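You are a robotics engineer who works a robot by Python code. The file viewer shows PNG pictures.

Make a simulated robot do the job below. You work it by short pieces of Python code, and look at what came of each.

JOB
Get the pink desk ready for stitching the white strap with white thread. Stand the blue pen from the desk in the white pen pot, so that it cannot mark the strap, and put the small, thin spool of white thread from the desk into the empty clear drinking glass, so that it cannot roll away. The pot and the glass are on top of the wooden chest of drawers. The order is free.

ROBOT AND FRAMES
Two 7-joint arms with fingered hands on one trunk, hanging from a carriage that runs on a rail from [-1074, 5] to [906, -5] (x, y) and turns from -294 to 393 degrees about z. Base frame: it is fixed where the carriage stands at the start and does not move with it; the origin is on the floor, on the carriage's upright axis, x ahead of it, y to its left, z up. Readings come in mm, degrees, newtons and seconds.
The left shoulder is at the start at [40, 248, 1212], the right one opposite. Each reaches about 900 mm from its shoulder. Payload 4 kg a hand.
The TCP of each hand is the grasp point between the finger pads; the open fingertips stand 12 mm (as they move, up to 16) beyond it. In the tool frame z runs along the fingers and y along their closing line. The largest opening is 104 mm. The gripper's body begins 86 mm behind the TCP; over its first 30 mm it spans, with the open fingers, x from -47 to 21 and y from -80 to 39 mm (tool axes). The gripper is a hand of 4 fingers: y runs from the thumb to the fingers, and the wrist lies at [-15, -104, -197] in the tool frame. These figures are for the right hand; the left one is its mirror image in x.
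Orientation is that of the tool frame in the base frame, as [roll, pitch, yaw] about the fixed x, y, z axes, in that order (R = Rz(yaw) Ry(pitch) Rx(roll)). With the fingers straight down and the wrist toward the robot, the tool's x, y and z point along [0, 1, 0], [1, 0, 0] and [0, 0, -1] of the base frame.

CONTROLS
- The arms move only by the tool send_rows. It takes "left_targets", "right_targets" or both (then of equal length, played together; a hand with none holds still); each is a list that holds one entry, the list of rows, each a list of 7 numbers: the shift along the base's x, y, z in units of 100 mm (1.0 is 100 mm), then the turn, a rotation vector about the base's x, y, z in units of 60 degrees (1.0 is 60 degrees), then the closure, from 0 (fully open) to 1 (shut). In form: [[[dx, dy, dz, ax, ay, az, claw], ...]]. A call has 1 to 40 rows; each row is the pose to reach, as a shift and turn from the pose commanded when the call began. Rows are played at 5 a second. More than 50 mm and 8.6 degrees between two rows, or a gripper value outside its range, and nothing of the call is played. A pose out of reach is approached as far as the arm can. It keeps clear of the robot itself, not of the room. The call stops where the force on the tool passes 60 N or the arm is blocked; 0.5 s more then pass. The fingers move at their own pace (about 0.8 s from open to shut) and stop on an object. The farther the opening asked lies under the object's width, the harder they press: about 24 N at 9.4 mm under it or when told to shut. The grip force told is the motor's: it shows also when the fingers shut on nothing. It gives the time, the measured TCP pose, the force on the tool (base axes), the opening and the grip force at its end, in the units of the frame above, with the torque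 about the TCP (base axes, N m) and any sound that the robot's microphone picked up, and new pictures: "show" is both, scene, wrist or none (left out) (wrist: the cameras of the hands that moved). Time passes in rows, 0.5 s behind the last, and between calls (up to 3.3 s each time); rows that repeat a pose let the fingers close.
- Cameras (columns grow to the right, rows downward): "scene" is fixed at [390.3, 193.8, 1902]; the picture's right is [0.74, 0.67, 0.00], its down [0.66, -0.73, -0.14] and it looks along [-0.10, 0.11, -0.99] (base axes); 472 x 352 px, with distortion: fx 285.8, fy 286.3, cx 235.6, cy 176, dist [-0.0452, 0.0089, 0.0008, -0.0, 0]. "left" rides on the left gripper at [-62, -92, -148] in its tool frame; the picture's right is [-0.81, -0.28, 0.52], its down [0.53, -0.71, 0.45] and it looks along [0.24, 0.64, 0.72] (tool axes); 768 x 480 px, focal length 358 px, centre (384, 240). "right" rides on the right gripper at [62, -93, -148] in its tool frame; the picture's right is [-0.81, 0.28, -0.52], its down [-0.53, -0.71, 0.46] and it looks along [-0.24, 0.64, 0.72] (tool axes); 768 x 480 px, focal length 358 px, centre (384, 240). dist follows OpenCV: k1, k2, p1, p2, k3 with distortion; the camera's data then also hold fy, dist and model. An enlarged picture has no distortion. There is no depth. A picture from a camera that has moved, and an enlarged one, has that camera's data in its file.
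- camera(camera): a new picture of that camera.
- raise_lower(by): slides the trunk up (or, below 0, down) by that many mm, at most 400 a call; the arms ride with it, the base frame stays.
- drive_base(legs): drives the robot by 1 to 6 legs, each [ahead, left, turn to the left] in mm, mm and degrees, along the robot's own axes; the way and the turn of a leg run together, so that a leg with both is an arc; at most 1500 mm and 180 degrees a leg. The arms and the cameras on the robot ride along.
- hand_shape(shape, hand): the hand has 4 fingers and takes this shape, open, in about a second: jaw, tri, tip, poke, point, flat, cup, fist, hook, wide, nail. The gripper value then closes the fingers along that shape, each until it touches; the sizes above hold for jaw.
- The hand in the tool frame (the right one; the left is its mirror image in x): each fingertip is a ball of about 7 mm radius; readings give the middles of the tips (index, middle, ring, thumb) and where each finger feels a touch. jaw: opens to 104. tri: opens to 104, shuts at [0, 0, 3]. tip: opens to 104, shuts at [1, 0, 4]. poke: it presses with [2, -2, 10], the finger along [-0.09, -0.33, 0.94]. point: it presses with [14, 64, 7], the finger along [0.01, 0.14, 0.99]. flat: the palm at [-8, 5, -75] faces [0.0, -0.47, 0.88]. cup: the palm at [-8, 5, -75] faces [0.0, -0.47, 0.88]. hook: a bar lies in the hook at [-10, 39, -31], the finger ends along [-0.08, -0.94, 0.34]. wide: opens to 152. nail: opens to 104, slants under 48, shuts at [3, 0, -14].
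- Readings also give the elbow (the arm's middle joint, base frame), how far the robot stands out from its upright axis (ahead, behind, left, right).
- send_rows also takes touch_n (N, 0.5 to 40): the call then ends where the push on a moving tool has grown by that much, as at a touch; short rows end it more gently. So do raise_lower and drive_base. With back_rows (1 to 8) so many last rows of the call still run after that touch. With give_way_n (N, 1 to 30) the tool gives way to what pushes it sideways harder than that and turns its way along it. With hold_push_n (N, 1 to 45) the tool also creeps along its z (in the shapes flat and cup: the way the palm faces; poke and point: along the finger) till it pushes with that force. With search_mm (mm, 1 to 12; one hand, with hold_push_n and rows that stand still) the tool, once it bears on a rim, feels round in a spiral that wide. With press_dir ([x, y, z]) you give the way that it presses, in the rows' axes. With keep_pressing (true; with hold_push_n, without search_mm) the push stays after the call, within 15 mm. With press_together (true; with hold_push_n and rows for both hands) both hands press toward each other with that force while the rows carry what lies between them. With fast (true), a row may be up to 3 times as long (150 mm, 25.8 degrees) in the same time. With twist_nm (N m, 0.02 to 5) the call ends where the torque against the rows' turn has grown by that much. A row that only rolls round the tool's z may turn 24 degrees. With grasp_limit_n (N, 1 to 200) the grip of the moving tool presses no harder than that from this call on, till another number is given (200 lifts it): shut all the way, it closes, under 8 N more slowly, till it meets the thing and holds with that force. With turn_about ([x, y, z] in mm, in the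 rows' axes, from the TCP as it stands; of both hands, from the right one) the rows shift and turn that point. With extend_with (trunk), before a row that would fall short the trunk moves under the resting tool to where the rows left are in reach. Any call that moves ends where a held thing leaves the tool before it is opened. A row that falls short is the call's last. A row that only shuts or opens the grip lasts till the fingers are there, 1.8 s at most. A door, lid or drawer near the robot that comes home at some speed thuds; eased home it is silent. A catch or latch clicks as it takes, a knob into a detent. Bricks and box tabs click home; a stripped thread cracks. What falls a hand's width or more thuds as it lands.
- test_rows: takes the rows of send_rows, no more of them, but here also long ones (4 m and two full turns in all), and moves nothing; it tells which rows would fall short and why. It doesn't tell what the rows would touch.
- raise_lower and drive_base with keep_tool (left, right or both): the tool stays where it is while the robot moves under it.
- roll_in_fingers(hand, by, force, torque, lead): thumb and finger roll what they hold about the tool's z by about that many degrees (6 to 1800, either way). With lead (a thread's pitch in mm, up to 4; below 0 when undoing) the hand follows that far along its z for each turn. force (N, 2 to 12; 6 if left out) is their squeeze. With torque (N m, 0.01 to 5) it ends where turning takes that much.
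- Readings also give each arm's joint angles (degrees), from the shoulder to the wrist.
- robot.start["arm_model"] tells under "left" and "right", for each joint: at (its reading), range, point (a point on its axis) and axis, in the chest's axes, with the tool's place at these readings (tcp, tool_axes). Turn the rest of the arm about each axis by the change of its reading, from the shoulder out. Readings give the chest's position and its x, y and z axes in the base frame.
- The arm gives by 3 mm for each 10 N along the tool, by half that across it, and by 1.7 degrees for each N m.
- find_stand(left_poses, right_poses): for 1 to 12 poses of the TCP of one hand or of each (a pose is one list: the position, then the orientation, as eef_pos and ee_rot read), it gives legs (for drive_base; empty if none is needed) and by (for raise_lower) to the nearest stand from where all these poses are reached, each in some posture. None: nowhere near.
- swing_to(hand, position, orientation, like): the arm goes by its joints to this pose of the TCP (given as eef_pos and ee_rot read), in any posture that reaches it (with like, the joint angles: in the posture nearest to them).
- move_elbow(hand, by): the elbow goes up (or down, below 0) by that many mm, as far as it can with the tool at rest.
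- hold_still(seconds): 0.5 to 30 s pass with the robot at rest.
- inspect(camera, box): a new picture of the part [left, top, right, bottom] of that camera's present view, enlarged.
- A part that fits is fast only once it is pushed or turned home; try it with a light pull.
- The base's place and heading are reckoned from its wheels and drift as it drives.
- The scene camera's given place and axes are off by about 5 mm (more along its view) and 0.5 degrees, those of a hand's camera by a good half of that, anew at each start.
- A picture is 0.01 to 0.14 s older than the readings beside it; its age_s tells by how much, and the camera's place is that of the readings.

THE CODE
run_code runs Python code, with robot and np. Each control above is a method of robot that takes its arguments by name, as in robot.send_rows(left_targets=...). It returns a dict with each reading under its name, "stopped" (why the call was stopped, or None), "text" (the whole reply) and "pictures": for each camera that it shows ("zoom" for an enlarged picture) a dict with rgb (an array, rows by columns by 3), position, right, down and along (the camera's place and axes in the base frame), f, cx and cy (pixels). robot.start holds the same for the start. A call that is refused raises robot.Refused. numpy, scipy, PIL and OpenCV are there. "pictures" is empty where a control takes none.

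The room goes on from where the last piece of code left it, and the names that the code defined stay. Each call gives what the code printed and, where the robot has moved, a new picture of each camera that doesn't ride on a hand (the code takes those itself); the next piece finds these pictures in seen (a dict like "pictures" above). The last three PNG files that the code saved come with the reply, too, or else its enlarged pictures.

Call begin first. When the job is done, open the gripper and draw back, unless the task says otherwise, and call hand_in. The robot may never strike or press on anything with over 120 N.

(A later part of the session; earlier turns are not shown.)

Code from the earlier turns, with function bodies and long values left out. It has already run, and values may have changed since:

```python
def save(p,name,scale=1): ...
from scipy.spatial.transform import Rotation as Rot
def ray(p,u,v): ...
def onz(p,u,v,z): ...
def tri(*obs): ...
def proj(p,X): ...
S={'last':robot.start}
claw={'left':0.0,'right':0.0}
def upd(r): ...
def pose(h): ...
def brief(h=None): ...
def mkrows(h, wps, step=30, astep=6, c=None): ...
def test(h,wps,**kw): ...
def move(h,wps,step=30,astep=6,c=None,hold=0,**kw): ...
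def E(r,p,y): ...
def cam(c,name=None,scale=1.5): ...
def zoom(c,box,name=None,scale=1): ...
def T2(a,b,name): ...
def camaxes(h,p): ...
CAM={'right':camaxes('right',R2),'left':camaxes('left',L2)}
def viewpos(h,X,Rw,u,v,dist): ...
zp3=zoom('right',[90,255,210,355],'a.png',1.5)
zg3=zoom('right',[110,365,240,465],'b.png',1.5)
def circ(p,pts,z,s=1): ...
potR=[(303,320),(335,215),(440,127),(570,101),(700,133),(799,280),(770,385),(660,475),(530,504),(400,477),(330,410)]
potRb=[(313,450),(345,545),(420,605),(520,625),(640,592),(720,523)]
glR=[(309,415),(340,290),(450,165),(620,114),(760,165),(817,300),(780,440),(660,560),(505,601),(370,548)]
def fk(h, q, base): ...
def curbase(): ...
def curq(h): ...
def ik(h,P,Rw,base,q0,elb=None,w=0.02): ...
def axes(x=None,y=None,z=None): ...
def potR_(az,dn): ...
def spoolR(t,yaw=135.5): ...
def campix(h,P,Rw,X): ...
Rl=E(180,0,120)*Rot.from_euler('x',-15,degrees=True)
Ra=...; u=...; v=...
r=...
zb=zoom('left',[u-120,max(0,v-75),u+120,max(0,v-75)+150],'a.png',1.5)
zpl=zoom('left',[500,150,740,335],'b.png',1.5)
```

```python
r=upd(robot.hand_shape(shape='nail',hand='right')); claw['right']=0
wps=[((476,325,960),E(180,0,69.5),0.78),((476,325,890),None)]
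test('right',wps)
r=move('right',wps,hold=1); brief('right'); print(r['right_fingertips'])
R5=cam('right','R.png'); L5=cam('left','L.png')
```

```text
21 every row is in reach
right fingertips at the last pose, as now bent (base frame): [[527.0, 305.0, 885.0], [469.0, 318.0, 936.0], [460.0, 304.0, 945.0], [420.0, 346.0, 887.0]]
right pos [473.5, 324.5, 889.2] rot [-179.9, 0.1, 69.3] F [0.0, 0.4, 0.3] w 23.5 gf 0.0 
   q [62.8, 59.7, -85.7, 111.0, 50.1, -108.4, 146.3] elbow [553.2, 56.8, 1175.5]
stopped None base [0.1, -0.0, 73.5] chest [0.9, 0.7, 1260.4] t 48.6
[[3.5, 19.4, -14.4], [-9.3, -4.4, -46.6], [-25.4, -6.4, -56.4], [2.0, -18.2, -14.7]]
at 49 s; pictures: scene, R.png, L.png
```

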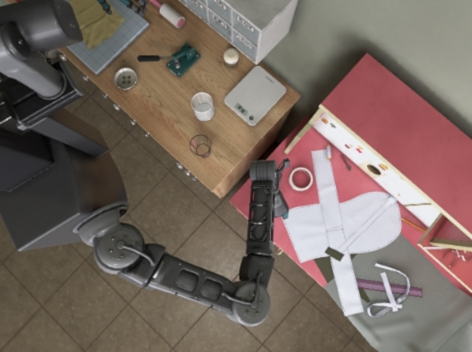

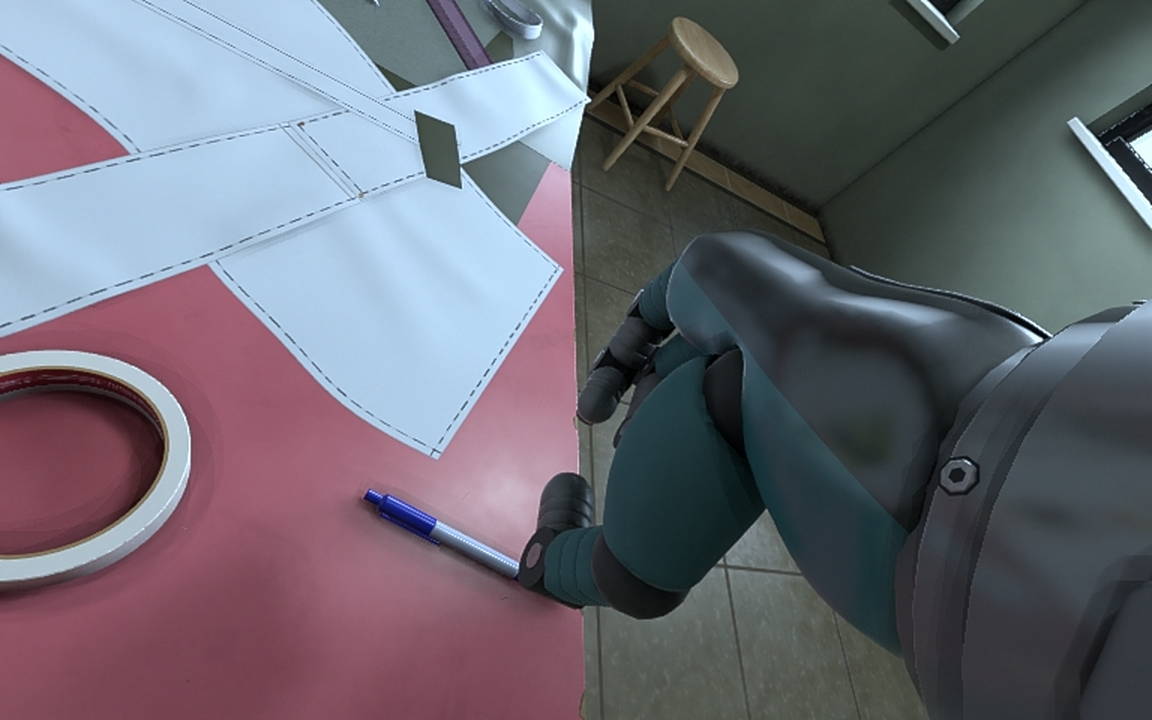

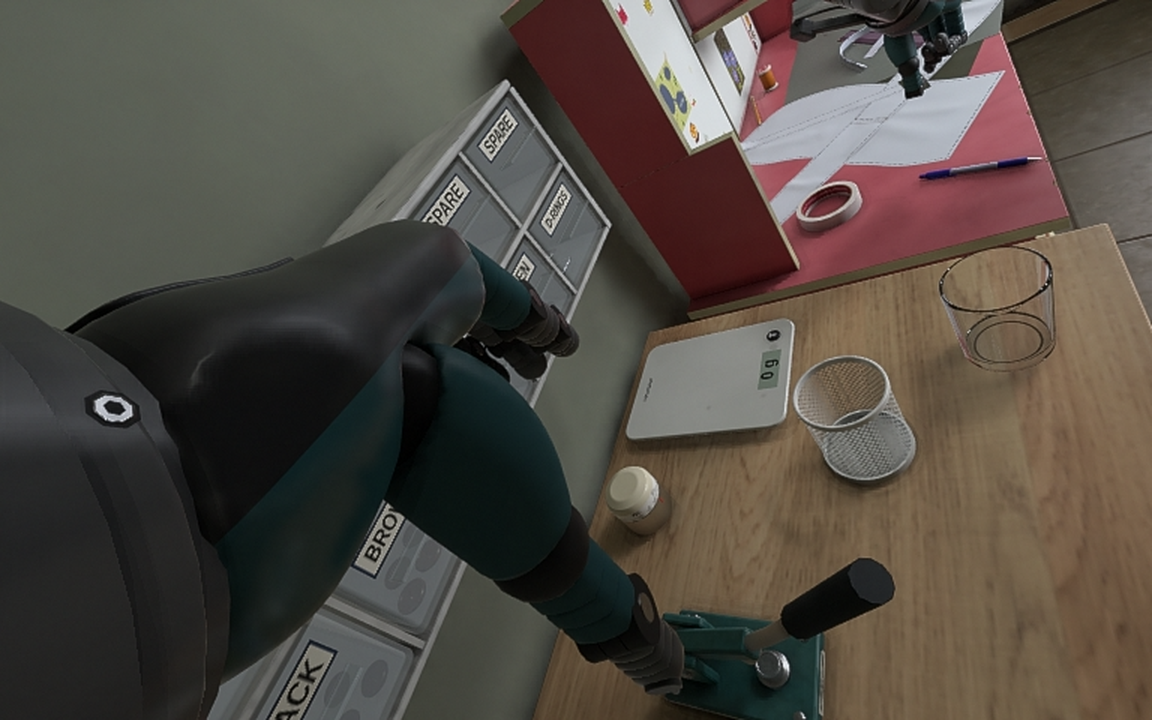

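```python
pa=zoom('right',[220,280,380,400],'a.png',1.5)
r=move('right',[((445,250,850),None)],hold=1); brief('right')
Rb=cam('right'); a,b=proj(Rb,(488,358,756)),proj(Rb,(441,232,756)); print(a,b)
m=(a+b)/2; pb=zoom('right',[max(0,m[0]-150),m[1]-94,max(0,m[0]-150)+300,m[1]+94],'b.png',1.5)
r=move('right',[((476,315,810),None)],hold=1); brief('right')
pc=zoom('right',[230,250,430,375],'c.png',1.5)
```

```text
right pos [444.6, 251.0, 850.6] rot [-179.9, 0.1, 69.3] F [0.3, -0.5, 0.6] w 23.5 gf 0.1 
   q [54.8, 64.9, -88.3, 121.7, 45.5, -106.7, 155.5] elbow [558.3, 21.4, 1165.8]
stopped None base [0.1, -0.0, 73.5] chest [0.9, 0.8, 1260.6] t 49.7
[158.2 262.9] [339.6 359.2]
right pos [478.6, 314.0, 809.5] rot [-179.9, 0.2, 69.3] F [-0.5, 0.5, 0.4] w 23.5 gf 0.2 
   q [55.9, 56.4, -88.7, 103.7, 44.5, -100.2, 148.2] elbow [541.8, 60.3, 1144.3]
stopped None base [0.1, -0.0, 73.5] chest [0.3, 0.1, 1260.5] t 50.8
at 51 s; pictures: scene, a.png, b.png, c.png
```

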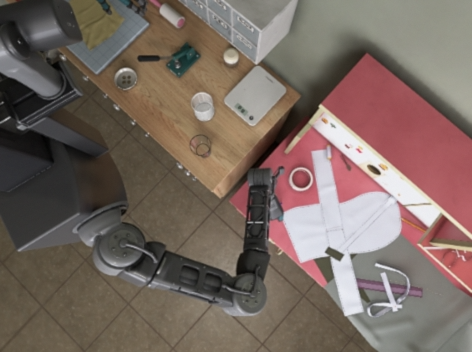

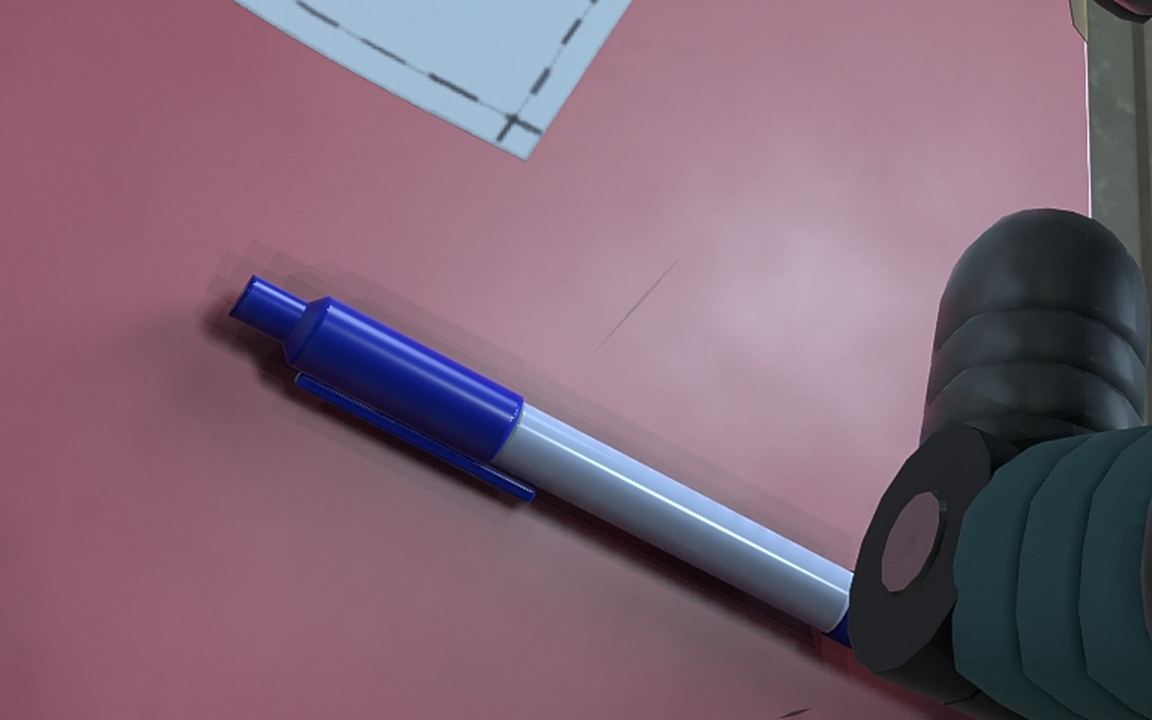

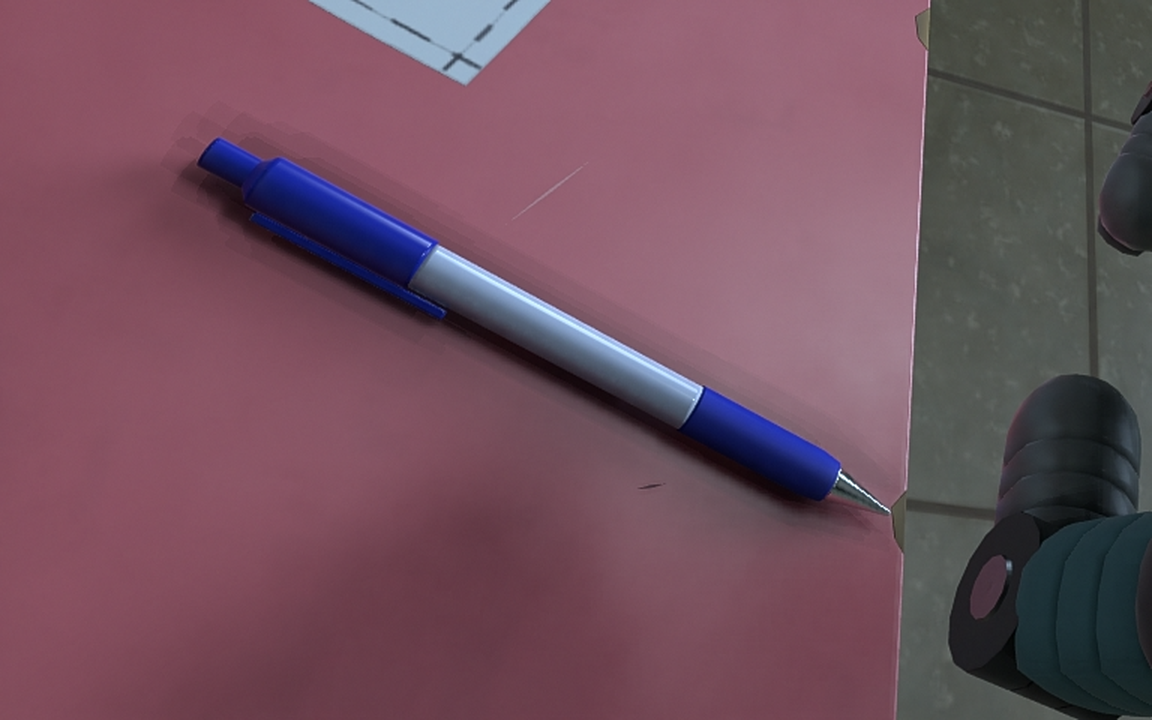

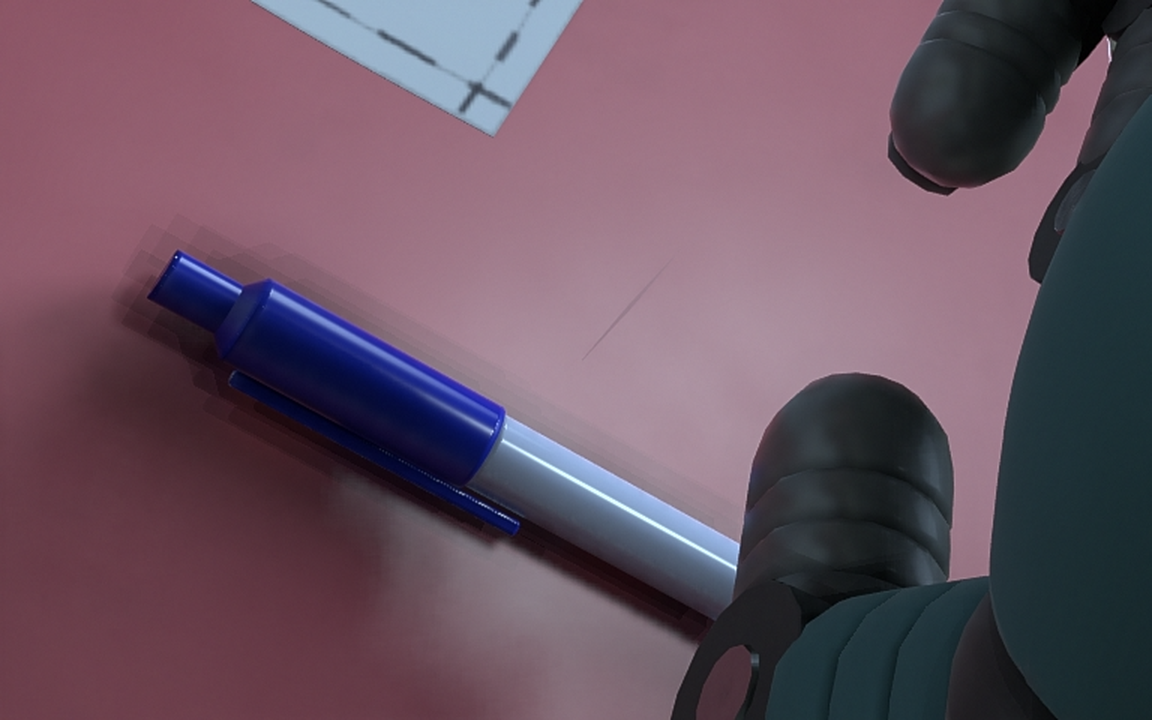

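```python
def T3(name,*o,s=1.5):
    x,res=tri(*[(p,u/s,v/s) for p,u,v in o]); print(name,x,res); return x
T3('cloth cross',(pa,511,120),(pb,457,59),(pc,474,89))
T3('scratch end',(pa,597,350),(pb,511,220),(pc,584,359))
pe=T3('pen end',(pa,241,296),(pb,208,151),(pc,163,274))
pm=T3('cap edge',(pa,509,431),(pb,423,265),(pc,487,450))
pcl=T3('clip end',(pa,534,497),(pb,445,315),(pc,518,528))
zpen=pm[2]
pt=onz(pb,889/1.5,513/1.5,zpen); print('tip',pt,'grip edge',onz(pb,692/1.5,407/1.5,zpen))
print('dia',np.linalg.norm(onz(pb,600/1.5,331/1.5,zpen)-onz(pb,578/1.5,376/1.5,zpen)))
d=pe-pt; print('len',np.linalg.norm(d),'yaw',np.degrees(np.arctan2(d[1],d[0])),'clip from end',np.linalg.norm(pcl-pe))
P,Rh=pose('right')
for t in S['last']['right_fingertips']: print(t,proj(pc,P+Rh.apply(t))*1.5)
```

```text
cloth cross [532.7 328.5 732.6] [0.3, 0.2, 0.4]
scratch end [499.6 312.4 733.9] [0.4, 0.1, 0.4]
pen end [499.1 363.7 739.4] [0.3, 0.0, 0.3]
cap edge [485.1 326.  739.8] [0.4, 0.1, 0.3]
clip end [477.8 320.3 736.1] [0.4, 0.1, 0.4]
tip [450.4 233.  739.8] grip edge [466.  274.6 739.8]
dia 9.577782597873961
len 139.51116860652974 yaw 69.54673022780824 clip from end 48.45540855127977
[3.5, 19.4, -14.4] [1025.6   73.3]
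[-9.3, -4.4, -46.6] [1346.1  233.1]
[-25.4, -6.4, -56.4] [1613.8  322.1]
[2.0, -18.2, -14.7] [930.6 450.3]
at 51 s; pictures: none, as the robot has not moved
```

```python
ud=(pe-pt)/np.linalg.norm(pe-pt)
Rp=E(180,0,69.5)
g=pe-ud*55
g=g-Rp.apply([3.3,-3.2,4.0])   # camera offset seen at the fingertips
print('grasp',g)
tcp=g-Rp.apply([2.7,0.5,0]); 
r=move('right',[((tcp[0],tcp[1],768),Rp,0.76)],step=12,hold=2,touch_n=2.5); brief('right'); print(r['right_fingertips'])
pd=zoom('right',[270,230,470,355],'a.png',1.5)
Ld=cam('left'); u,v=proj(Ld,pose('right')[0]); zd=zoom('left',[u-64,v-45,u+64,v+35],'b.png',1.5)
```

```text
grasp [481.8 308.  743.6]
right pos [479.0, 305.0, 768.8] rot [-179.9, 0.2, 69.3] F [-0.4, 0.7, -0.7] w 24.8 gf 0.1 
   q [52.1, 54.8, -89.8, 99.9, 41.6, -96.2, 149.4] elbow [531.3, 61.6, 1128.7]
stopped None base [0.1, -0.0, 73.5] chest [0.3, 0.3, 1260.5] t 53.0
[[3.5, 19.4, -14.4], [-9.3, -4.4, -46.6], [-25.4, -6.4, -56.4], [2.2, -19.1, -15.0]]
at 53 s; pictures: scene, a.png, b.png
```

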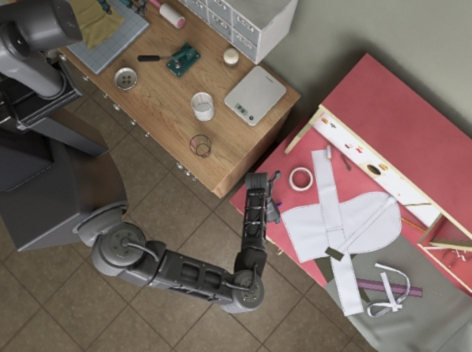

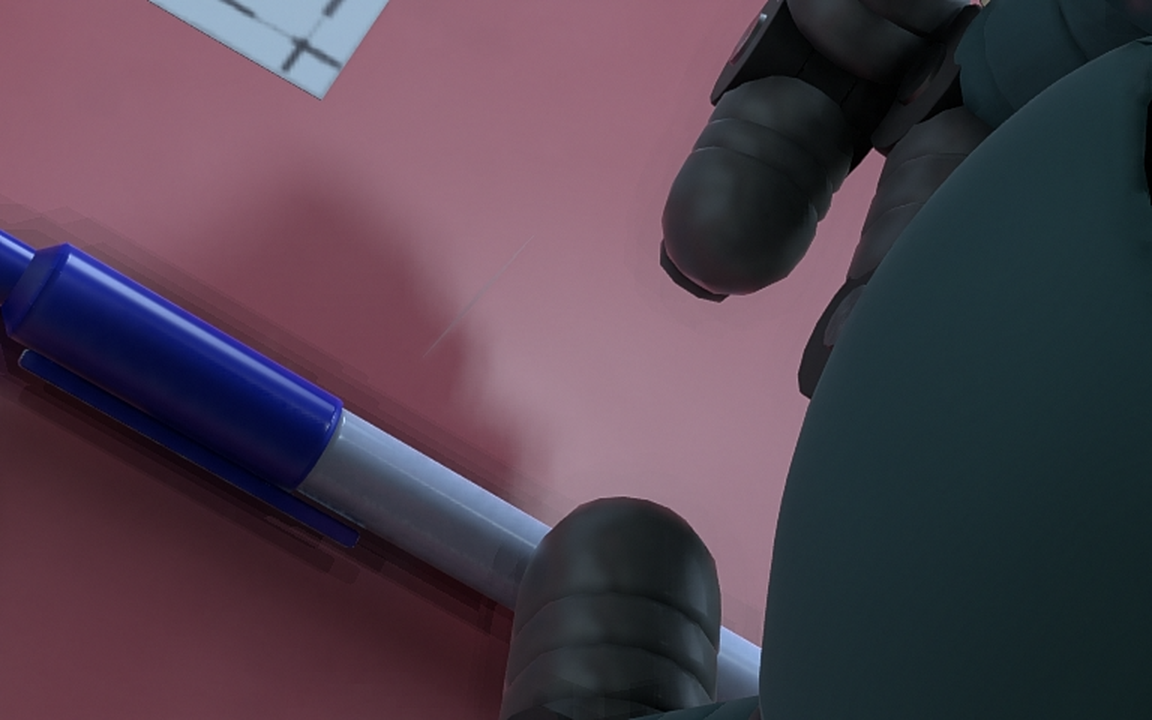

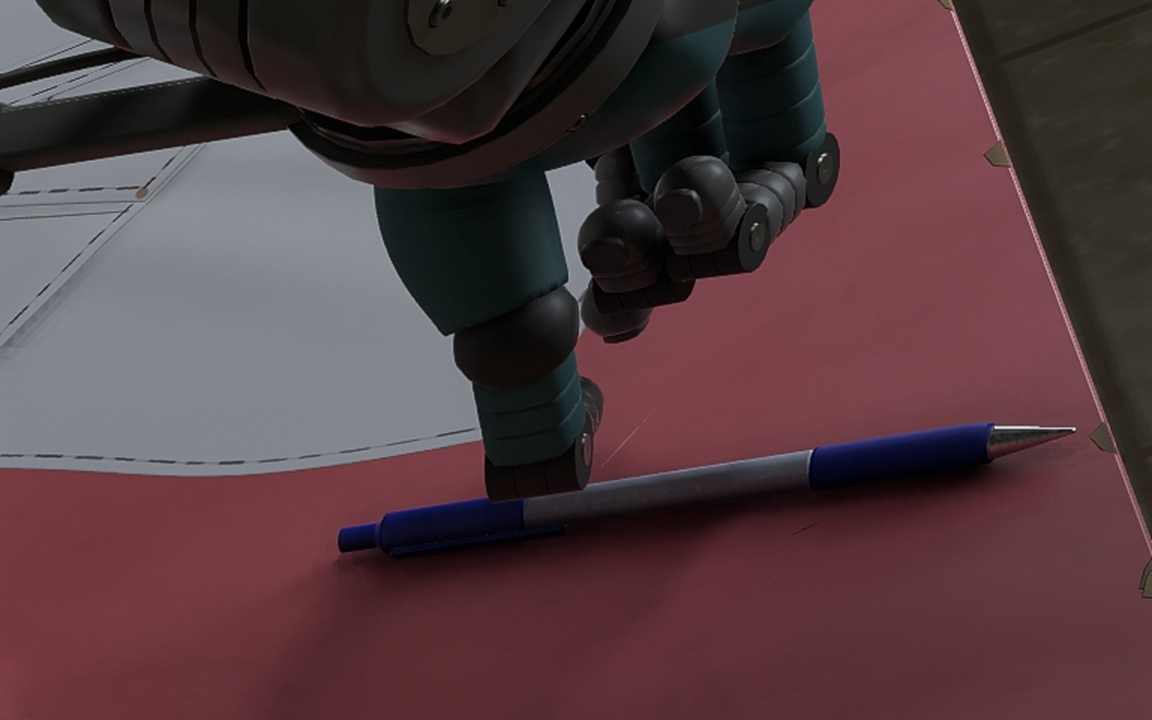

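```python
P,Rh=pose('right')
it=T3('index tip',(pd,738,222),(zd,615,312)); print(' in tool',Rh.inv().apply(it-P))
ce=T3('cap edge',(pd,320,448),(zd,524,513)); print(' in tool',Rh.inv().apply(ce-P), 'rel index',Rh.inv().apply(ce-it))
cl=T3('clip end',(pd,357,541),(zd,564,529)); print(' rel index',Rh.inv().apply(cl-it))
se=T3('scratch',(pd,424,357),(zd,603,466)); print(' rel index',Rh.inv().apply(se-it))
T3('cap edge mono',(pa,509,431),(pb,423,265),(pc,487,450),(pd,320,448))
T3('cross mono',(pa,511,120),(pb,457,59),(pc,474,89),(pd,302,46))
```

```text
index tip [501.7 296.8 773.7] [2.2, 2.2]
 in tool [ 0.3 24.2 -5. ]
cap edge [486.3 322.6 739.3] [2.8, 2.8]
 in tool [19.1  0.6 29.5] rel index [ 18.8 -23.5  34.4]
clip end [479.1 316.3 735.9] [3.3, 3.3]
 rel index [ 10.4 -28.   37.8]
scratch [501.8 307.4 733. ] [4.4, 4.4]
 rel index [10.1 -3.6 40.7]
cap edge mono [484.9 326.  740. ] [0.3, 0.2, 0.5, 0.5]
cross mono [532.1 328.6 733.8] [0.0, 0.3, 0.6, 0.5]
at 53 s; pictures: none, as the robot has not moved
```

```python
P,Rh=pose('right')
t0=P+Rp.apply([0,-1.2,0])
r=move('right',[((t0[0],t0[1],752),Rp)],step=6,touch_n=2.0); brief('right')
if not r['stopped']:
    r=move('right',[((t0[0],t0[1],728),Rp)],step=2,touch_n=2.0); brief('right')
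print(r['text'][-900:])
pd2=zoom('right',[270,230,470,355],'a.png',1.5)
u,v=proj(Ld,pose('right')[0]); zd2=zoom('left',[u-64,v-45,u+64,v+35],'b.png',1.5)
```

```text
right pos [479.0, 305.2, 751.5] rot [179.8, -0.3, 69.8] F [0.6, 1.2, -0.2] w 24.8 gf 0.0 
   q [52.5, 53.6, -92.4, 98.0, 40.9, -94.0, 150.5] elbow [531.8, 65.2, 1127.0]
stopped None base [0.1, -0.0, 73.5] chest [0.7, -1.0, 1259.0] t 54.1
STOPPED stopped in row 11 (right hand): the force on the tool changed by as much as was asked; the commanded pose now lies on the row's line, as far along as the tool got
right pos [476.3, 307.2, 733.1] rot [179.8, -0.4, 69.8] F [-0.6, -0.3, 0.9] w 24.8 gf 0.0 
   q [51.0, 51.6, -92.5, 94.8, 39.9, -92.3, 150.6] elbow [522.7, 72.7, 1113.2]
stopped stopped in row 11 (right hand): the force on the tool changed by as much as was asked; the commanded pose now lies on the row's line, as far along as the tool got base [0.1, -0.0, 73.5] chest [0.8, -1.0, 1259.0] t 56.9
2, 733.1]
right_ee_rot: [179.8, -0.4, 69.8]
right_contact_force: [-0.6, -0.3, 0.9]
right_ft_torque: [0.01, -0.02, 0.01]
right_grip_width: 24.8
right_grip_force: 0.0
right_shape: nail
right_fingertips: [[1.4, 19.9, -13.4], [-9.3, -4.4, -46.6], [-25.4, -6.4, -56.4], [2.2, -19.1, -15.0]]
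right_touch: [[6.2, 14.6, -6.8], -, -, -]
right_joint angles: [51.0, 51.6, -92.5, 94.8, 39.9, -92.3, 150.6]
right_elbow: [522.7, 72.7, 1113.2]
right joints allow a turn about the tool's z of: [40.0, -360.0]
trunk travel left (down, up): [-381.0, 382.0]
robot x, y, heading: [0.1, -0.0, 73.5]
stands out: [516.0, 94.0, 579.0, 554.0]
chest position: [0.8, -1.0, 1259.0]
chest axes: [[0.2818, 0.9595, 0.0001], [-0.9595, 0.2818, 0.0], [0.0, -0.0001, 1.0]]
stopped in row 11 (right hand): the force on the tool changed by as much as was asked; the commanded pose now lies on the row's line, as far along as the tool got
at 57 s; pictures: scene, a.png, b.png
```

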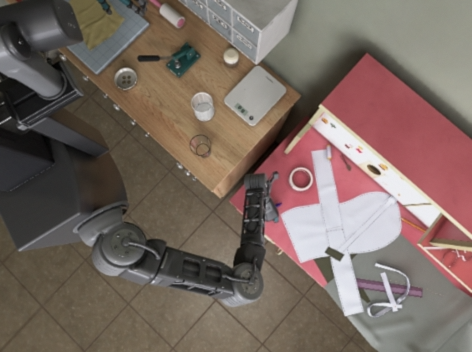

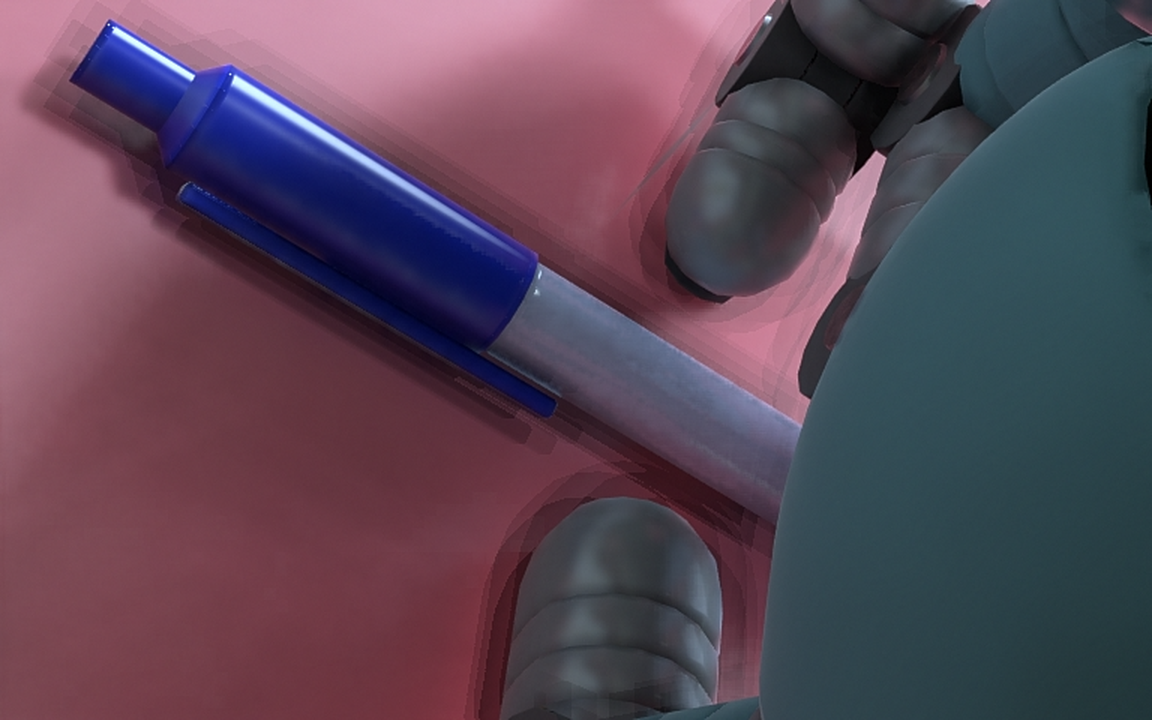

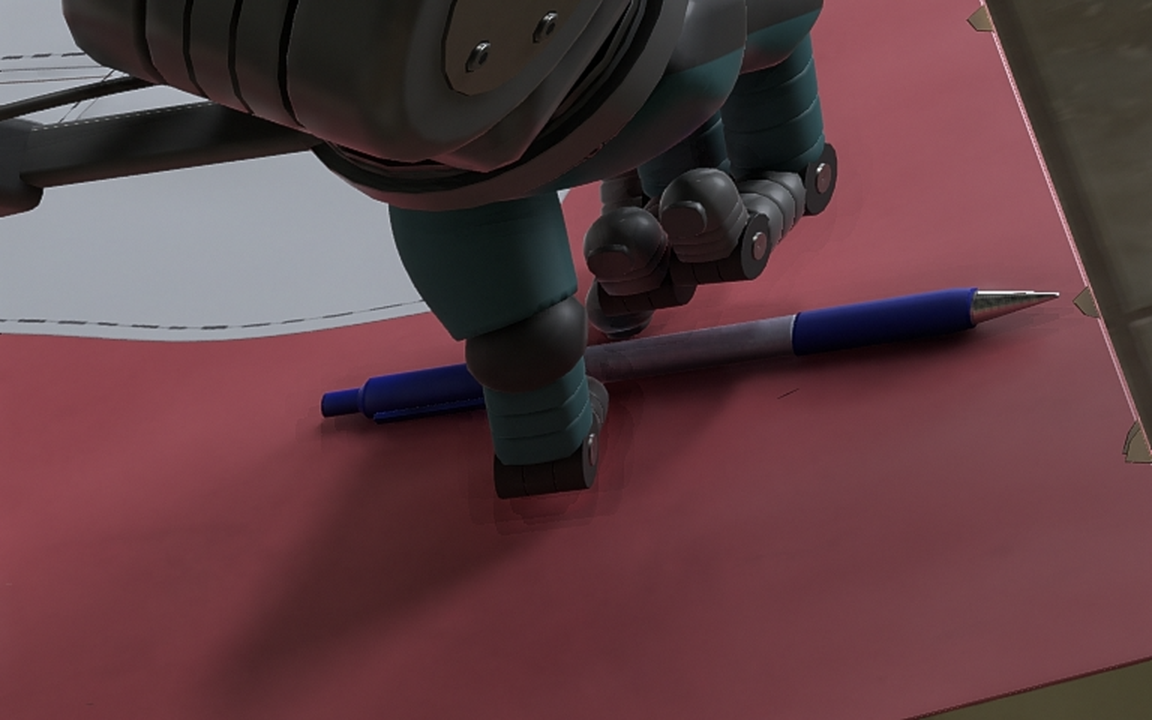

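```python
r=upd(robot.send_rows(right_targets=[[[0,0,0,0,0,0,0.76]]*3+[[0,0,0,0,0,0,1.0]]*6],hold_push_n=3,grasp_limit_n=5)); claw['right']=1.0
brief('right'); print(r['right_fingertips'],r.get('right_touch'))
zoom('right',[270,230,470,355],'a.png',1.5)
P,Rh=pose('right')
r=move('right',[(P+[0,0,32],None)],step=8,hold=1); brief('right'); print(r['right_fingertips'],r.get('right_touch'))
zoom('right',[270,230,470,355],'b.png',1.5)
u,v=proj(Ld,pose('right')[0]); zd3=zoom('left',[u-64,v-40,u+64,v+40],'c.png',1.5)
```

```text
right pos [478.0, 307.7, 732.9] rot [-179.8, -0.2, 69.7] F [0.8, -1.2, 3.7] w 4.7 gf 6.2 
   q [50.9, 51.6, -92.2, 94.6, 40.2, -92.0, 150.4] elbow [525.5, 66.7, 1115.5]
stopped None base [0.1, -0.0, 73.5] chest [1.0, -1.1, 1259.1] t 59.6
[[4.0, 5.6, -13.6], [-8.4, -4.1, -52.9], [-24.9, -6.9, -60.6], [3.8, -13.1, -15.8]] [[5.0, 3.8, -10.6], None, None, [3.1, -8.0, -12.4]]
right pos [477.6, 307.0, 764.2] rot [-179.7, -0.2, 69.7] F [-0.4, 0.7, 0.8] w 3.1 gf 5.0 
   q [52.3, 54.7, -90.5, 99.9, 41.3, -95.3, 149.8] elbow [536.9, 58.0, 1127.8]
stopped None base [0.1, -0.0, 73.5] chest [0.8, -1.1, 1259.0] t 61.5
[[5.3, 6.1, -13.1], [-9.4, -2.6, -57.3], [-25.2, -4.9, -64.5], [3.2, -12.8, -14.7]] [[2.6, 0.4, -10.2], None, None, [3.3, -8.3, -11.8]]
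at 62 s; pictures: scene, a.png, b.png, c.png
```

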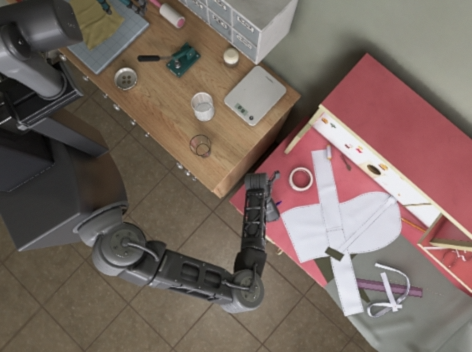

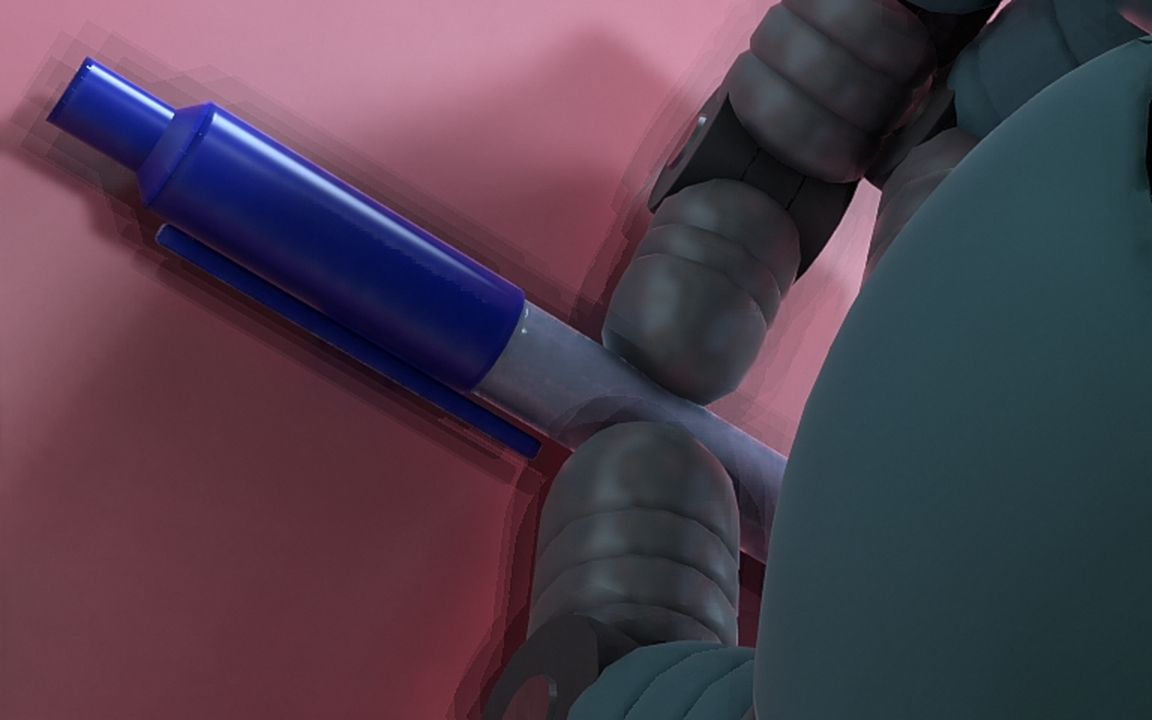

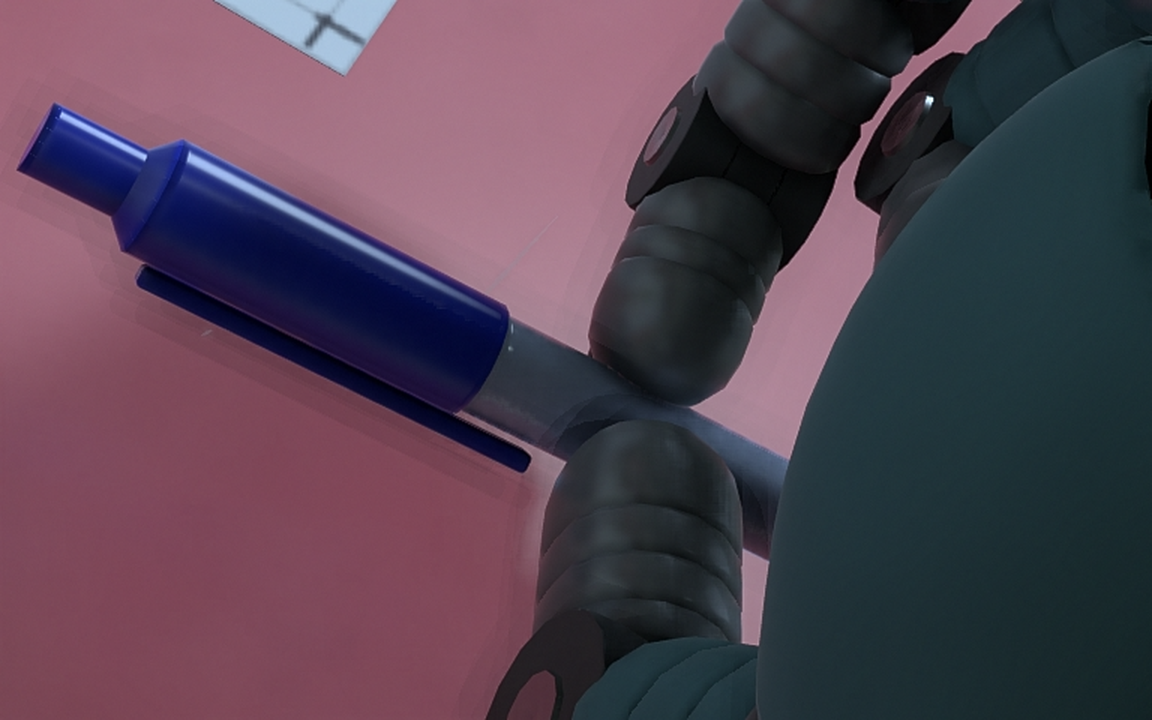

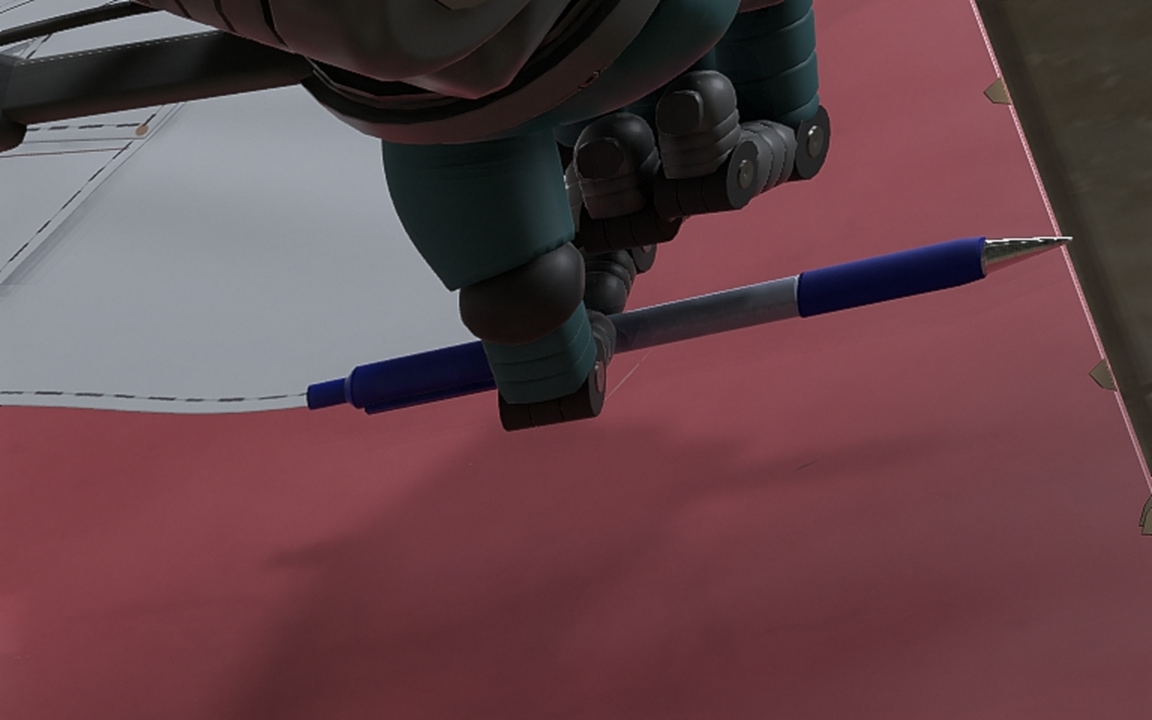

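```python
r=move('right',[((470,305,860),None)],step=15,hold=1); brief('right'); print(r.get('right_touch'))
DELTA=np.array([2.3,-1.7,6.1])
def corr(p):
    # right camera: remove the mount offset
    c,ri,do,al=CAM['right']
    M=np.array([p['right'],p['down'],p['along']]).T@np.linalg.inv(np.array([ri,do,al]).T)
    q=dict(p); q['position']=np.array(p['position'])-M@DELTA; return q
potA=[(146,358),(170,306),(240,281),(305,300),(339,355),(315,405),(245,431),(175,411)]
potAb=[(154,425),(180,467),(230,485),(280,470)]
potL=[(220,455),(250,385),(360,339),(440,360),(474,420),(440,490),(330,535),(250,512)]
potLb=[(305,615),(350,655),(420,673),(490,648),(539,575),(525,530)]
glL=[(598,165),(640,95),(770,54),(860,70),(894,120),(860,182),(720,228),(630,212)]
glLb=[(690,365),(770,381),(850,360),(895,325)]
glA=[(226,705),(255,640),(300,603),(350,593),(400,612),(427,680)]
for z in (770,780,790,800): print(z,'pot base',circ(corr(zp3),potRb,z,1.5)[0],circ(corr(Ra),potAb,z,1.5)[0],circ(zpl,potLb,z,1.5)[0],'glass',circ(zpl,glLb,z,1.5)[0])
for z in (860,870,880,890,900): print(z,'pot rim',circ(corr(zp3),potR,z,1.5)[0],circ(corr(Ra),potA,z,1.5)[0],circ(zpl,potL,z,1.5)[0],'| glass',circ(corr(zg3),glR,z,1.5)[0],circ(corr(Ra),glA,z,1.5)[0],circ(zpl,glL,z,1.5)[0])
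```

```text
right pos [468.7, 306.4, 860.1] rot [-179.7, -0.3, 69.7] F [0.7, 0.5, 0.4] w 1.7 gf 5.4 
   q [59.0, 60.7, -86.5, 112.4, 47.3, -105.8, 148.5] elbow [551.5, 50.0, 1164.8]
stopped None base [0.1, -0.0, 73.5] chest [0.4, 0.3, 1258.0] t 63.3
[[2.2, 0.1, -9.4], None, None, [2.6, -7.9, -12.6]]
770 pot base [ 13.6 437.2  41.8] [ 12.7 439.9  43.8] [ 20.2 428.4  42.7] glass [131.2 301.3  38.1]
780 pot base [ 14.9 434.4  41.2] [ 14.2 436.2  42.6] [ 13.7 425.9  41.9] glass [122.6 301.2  37.4]
790 pot base [ 16.2 431.6  40.6] [ 15.7 432.5  41.5] [  7.2 423.4  41.1] glass [113.9 301.2  36.6]
800 pot base [ 17.6 428.7  40. ] [ 17.3 428.8  40.4] [  0.7 420.9  40.3] glass [105.3 301.2  35.9]
860 pot rim [ 13.  438.5  42.6] [ 11.9 441.3  44.2] [ 23.7 429.   43.4] | glass [123.4 310.2  40.7] [123.6 310.   41.5] [129.9 300.3  41.7]
870 pot rim [ 14.6 435.2  41.8] [ 13.9 436.4  42.7] [ 15.7 426.   42.4] | glass [123.1 309.1  40. ] [121.9 309.5  40.1] [119.5 300.2  40.7]
880 pot rim [ 16.1 431.9  41.1] [ 15.9 431.6  41.2] [  7.8 423.   41.4] | glass [122.8 307.9  39.3] [120.1 309.1  38.6] [109.1 300.2  39.8]
890 pot rim [ 17.7 428.6  40.4] [ 17.9 426.7  39.7] [ -0.2 419.9  40.3] | glass [122.5 306.8  38.6] [118.3 308.7  37.2] [ 98.6 300.2  38.8]
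900 pot rim [ 19.2 425.3  39.7] [ 19.9 421.8  38.2] [ -8.2 416.9  39.3] | glass [122.2 305.7  37.9] [116.5 308.3  35.8] [ 88.2 300.2  37.8]
at 63 s; pictures: scene
```

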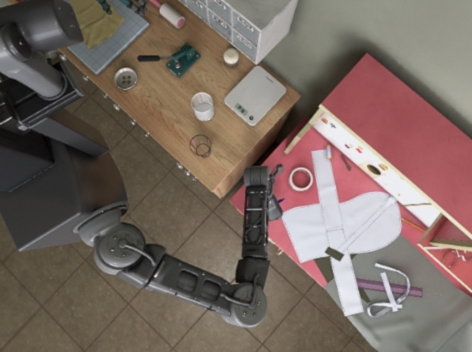

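```python
zoom('right',[270,230,470,355],'a.png',1.2)
Rq=potR_(150,22)
print(np.degrees((Rq*pose('right')[1].inv()).magnitude()))
wps=[((400,350,930),Rq)]
test('right',wps,astep=5)
q=curq('right'); P0,R0=pose('right'); rv=(Rq*R0.inv()).as_rotvec()
for t in np.linspace(0.2,1,5):
    q,e,pts=ik('right',P0+(np.array((400,350,930))-P0)*t,Rot.from_rotvec(rv*t)*R0,curbase(),q); print(round(e,1),q,pts[3],pts[5])
for P in [(300,380,1010),(150,420,1010),(15,433,1000),(15,433,920)]:
    q,e,pts=ik('right',np.array(P),Rq,curbase(),q); print(round(e,1),q,pts[3],pts[5])
```

```text
101.04953755252528
21 right hand would fall short: row 17, 18, 19, 20, 21 (row 17: joint 7 at its end (1 is at the shoulder); short by 3.0 mm and 3.0 degrees; another posture of the arm reaches the last pose; with extend_with the robot looks for a place from which the rows are in reach)
right fingertips at the last pose, as now bent (base frame): [[413.0, 348.0, 939.0], [449.0, 318.0, 942.0], [459.0, 310.0, 930.0], [406.0, 331.0, 938.0]]
0.0 [ 57.6  71.3 -87.1 124.7  37.4 -88.4 145. ] [ 567.3   -7.9 1188.2] [ 373.2  264.7 1076.1]
0.0 [ 55.1  82.  -88.7 131.   26.  -65.3 142.8] [ 571.5  -62.1 1215.4] [ 396.5  210.6 1075.7]
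0.0 [ 52.3  89.6 -91.2 130.7  10.4 -38.8 146.8] [ 568.1  -99.1 1237.2] [ 431.3  172.7 1058.4]
2.9 [ 103.2   92.7 -145.   124.7  -23.3  -15.1  170. ] [ 563.6 -116.6 1234. ] [ 471.5  157.4 1031.8]
0.1 [  87.9   86.  -135.   113.4   64.7   24.7   77.9] [ 571.1  -81.7 1234.7] [511.1 165.3 989.9]
0.1 [ 107.4   82.1 -145.   131.2  121.7   19.7   26.2] [ 574.6  -58.5 1252.6] [ 411.1  195.3 1069.8]
0.0 [  97.8   47.8 -135.8  133.   150.3   50.    13.9] [ 533.1  129.  1267.8] [ 261.   235.3 1069.9]
0.2 [  70.2   30.7 -108.8  125.5  162.    61.6   -9. ] [ 462.4  190.  1149.2] [ 126.1  248.2 1059.6]
0.0 [  62.6   28.3 -112.7  115.4  150.2   58.2   -2.3] [ 447.1  181.  1109.8] [126.  248.3 979.9]
at 63 s; pictures: scene, a.png
```

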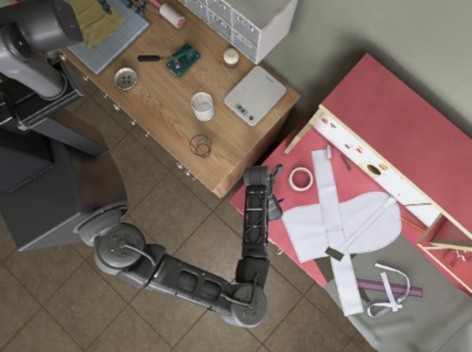

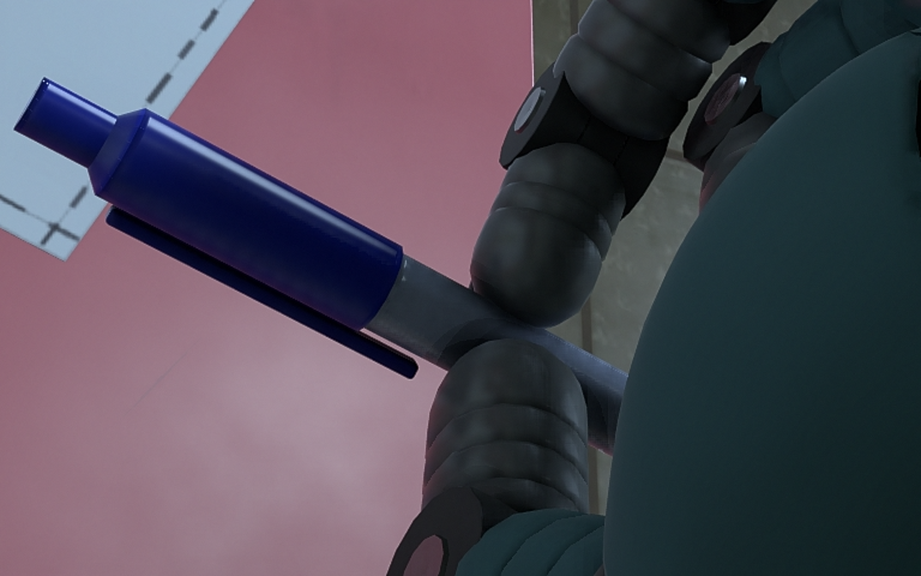

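```python
q0=curq('right')
for az in (165,180):
    Rq=potR_(az,22)
    qg,e,pts=ik('right',np.array((15,433,1010)),Rq,curbase(),np.array([50,35,-85,115,0,-50,130.]),elb=1130); print(az,round(e,1),qg,pts[3],pts[5])
    q2,e,pts=ik('right',np.array((15,433,915)),Rq,curbase(),qg,elb=1080); print(az,round(e,1),q2,pts[3],pts[5])
    for t in np.linspace(0,1,7):
        p,Rr,pts=fk('right',q0+(qg-q0)*t,curbase()); print('   ',p,Rr.as_euler('xyz',degrees=True),'pen tip',p+Rr.apply([-84,0,-9]))
```

```text
165 0.0 [ 62.   38.8 -95.9 123.4 -10.9 -35.9 153.6] [ 489.9  145.8 1127.5] [ 170.   283.3 1069.9]
165 0.0 [ 51.3  35.8 -97.2 111.7 -30.6 -29.8 164.1] [ 469.8  129.1 1079.3] [170.  283.3 974.9]
    [470.7 305.9 859.8] [-179.7   -0.3   69.6] pen tip [441.4 227.1 868.3]
    [421.7 372.6 856.7] [-173.3  -12.8   80.2] pen tip [408.6 289.8 846.8]
    [355.8 429.8 869.1] [-168.   -25.3   91.2] pen tip [359.3 350.2 841.1]
    [275.7 469.2 895. ] [-164.3  -37.7  103.1] pen tip [294.3 399.8 850.4]
    [187.1 484.5 930.5] [-163.1  -49.5  117.2] pen tip [217.3 431.4 872.2]
    [ 97.4 472.4 970.7] [-166.7  -60.1  136.2] pen tip [134.6 439.7 902.2]
    [  15.  433. 1010.] [-180.  -68.  165.] pen tip [ 53.5 422.7 935.5]
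180 0.0 [ 61.8  40.4 -91.4 116.4  15.7 -14.4 124.8] [ 495.7  140.3 1131. ] [ 203.5  328.5 1069.9]
180 0.0 [ 48.8  36.6 -89.1 105.   -0.4  -6.7 129.4] [ 471.4  121.6 1074.7] [203.5 328.5 974.9]
    [470.7 305.9 859.8] [-179.7   -0.3   69.6] pen tip [441.4 227.1 868.3]
    [410.9 372.3 849.2] [-169.    -9.4   82.5] pen tip [401.6 288.5 844.2]
    [337.4 428.1 856.9] [-160.8  -20.4   95.3] pen tip [347.9 347.  835.5]
    [254.5 465.8 881. ] [-155.6  -32.8  108.8] pen tip [282.2 395.9 842.4]
    [168.4 480.3 917.9] [-154.3  -45.7  124.3] pen tip [207.9 429.2 863.4]
    [ 86.1 469.1 962.7] [-159.9  -58.3  145.3] pen tip [130.  442.4 895.7]
    [  15.  433. 1010.] [ 180.  -68. -180.] pen tip [ 54.8 433.  935.5]
at 63 s; pictures: none, as the robot has not moved
```

```python
Rq=potR_(172,22)
w1=[((380,400,940),E(-166,-22,92)),((220,450,1000),E(-159,-45,118))]
w2=[((25,433,1015),Rq)]
test('right',w1+w2,step=25,astep=4.5)
r=move('right',w1,step=18,astep=3.5); brief('right'); print(r.get('right_touch'))
if not r['stopped']:
    r=move('right',w2,step=18,astep=3.5,hold=1); brief('right'); print(r.get('right_touch'))
R6=cam('right','R.png'); L6=cam('left','L.png')
```

```text
27 every row is in reach
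right fingertips at the last pose, as now bent (base frame): [[38.0, 435.0, 1024.0], [82.0, 421.0, 1027.0], [94.0, 417.0, 1015.0], [38.0, 417.0, 1023.0]]
right pos [220.6, 448.6, 1001.3] rot [-159.2, -44.7, 118.2] F [-0.5, 0.1, -0.1] w 1.9 gf 4.7 
   q [61.7, 57.8, -81.0, 130.2, 29.0, -60.1, 135.4] elbow [547.7, 67.4, 1169.0]
stopped None base [0.1, -0.0, 73.5] chest [-0.4, -0.2, 1260.3] t 68.1
[[2.4, -0.1, -9.2], None, None, [2.6, -8.4, -9.5]]
right pos [28.2, 432.2, 1010.4] rot [-179.8, -68.3, 171.9] F [-0.2, -0.4, -1.2] w 2.5 gf 4.9 
   q [53.2, 42.2, -84.7, 121.1, 5.4, -23.6, 131.2] elbow [495.1, 113.9, 1105.6]
stopped None base [0.1, -0.0, 73.5] chest [-0.2, -0.0, 1259.8] t 71.5
[[3.3, -0.2, -9.2], None, None, [3.0, -8.4, -10.9]]
at 71 s; pictures: scene, R.png, L.png
```

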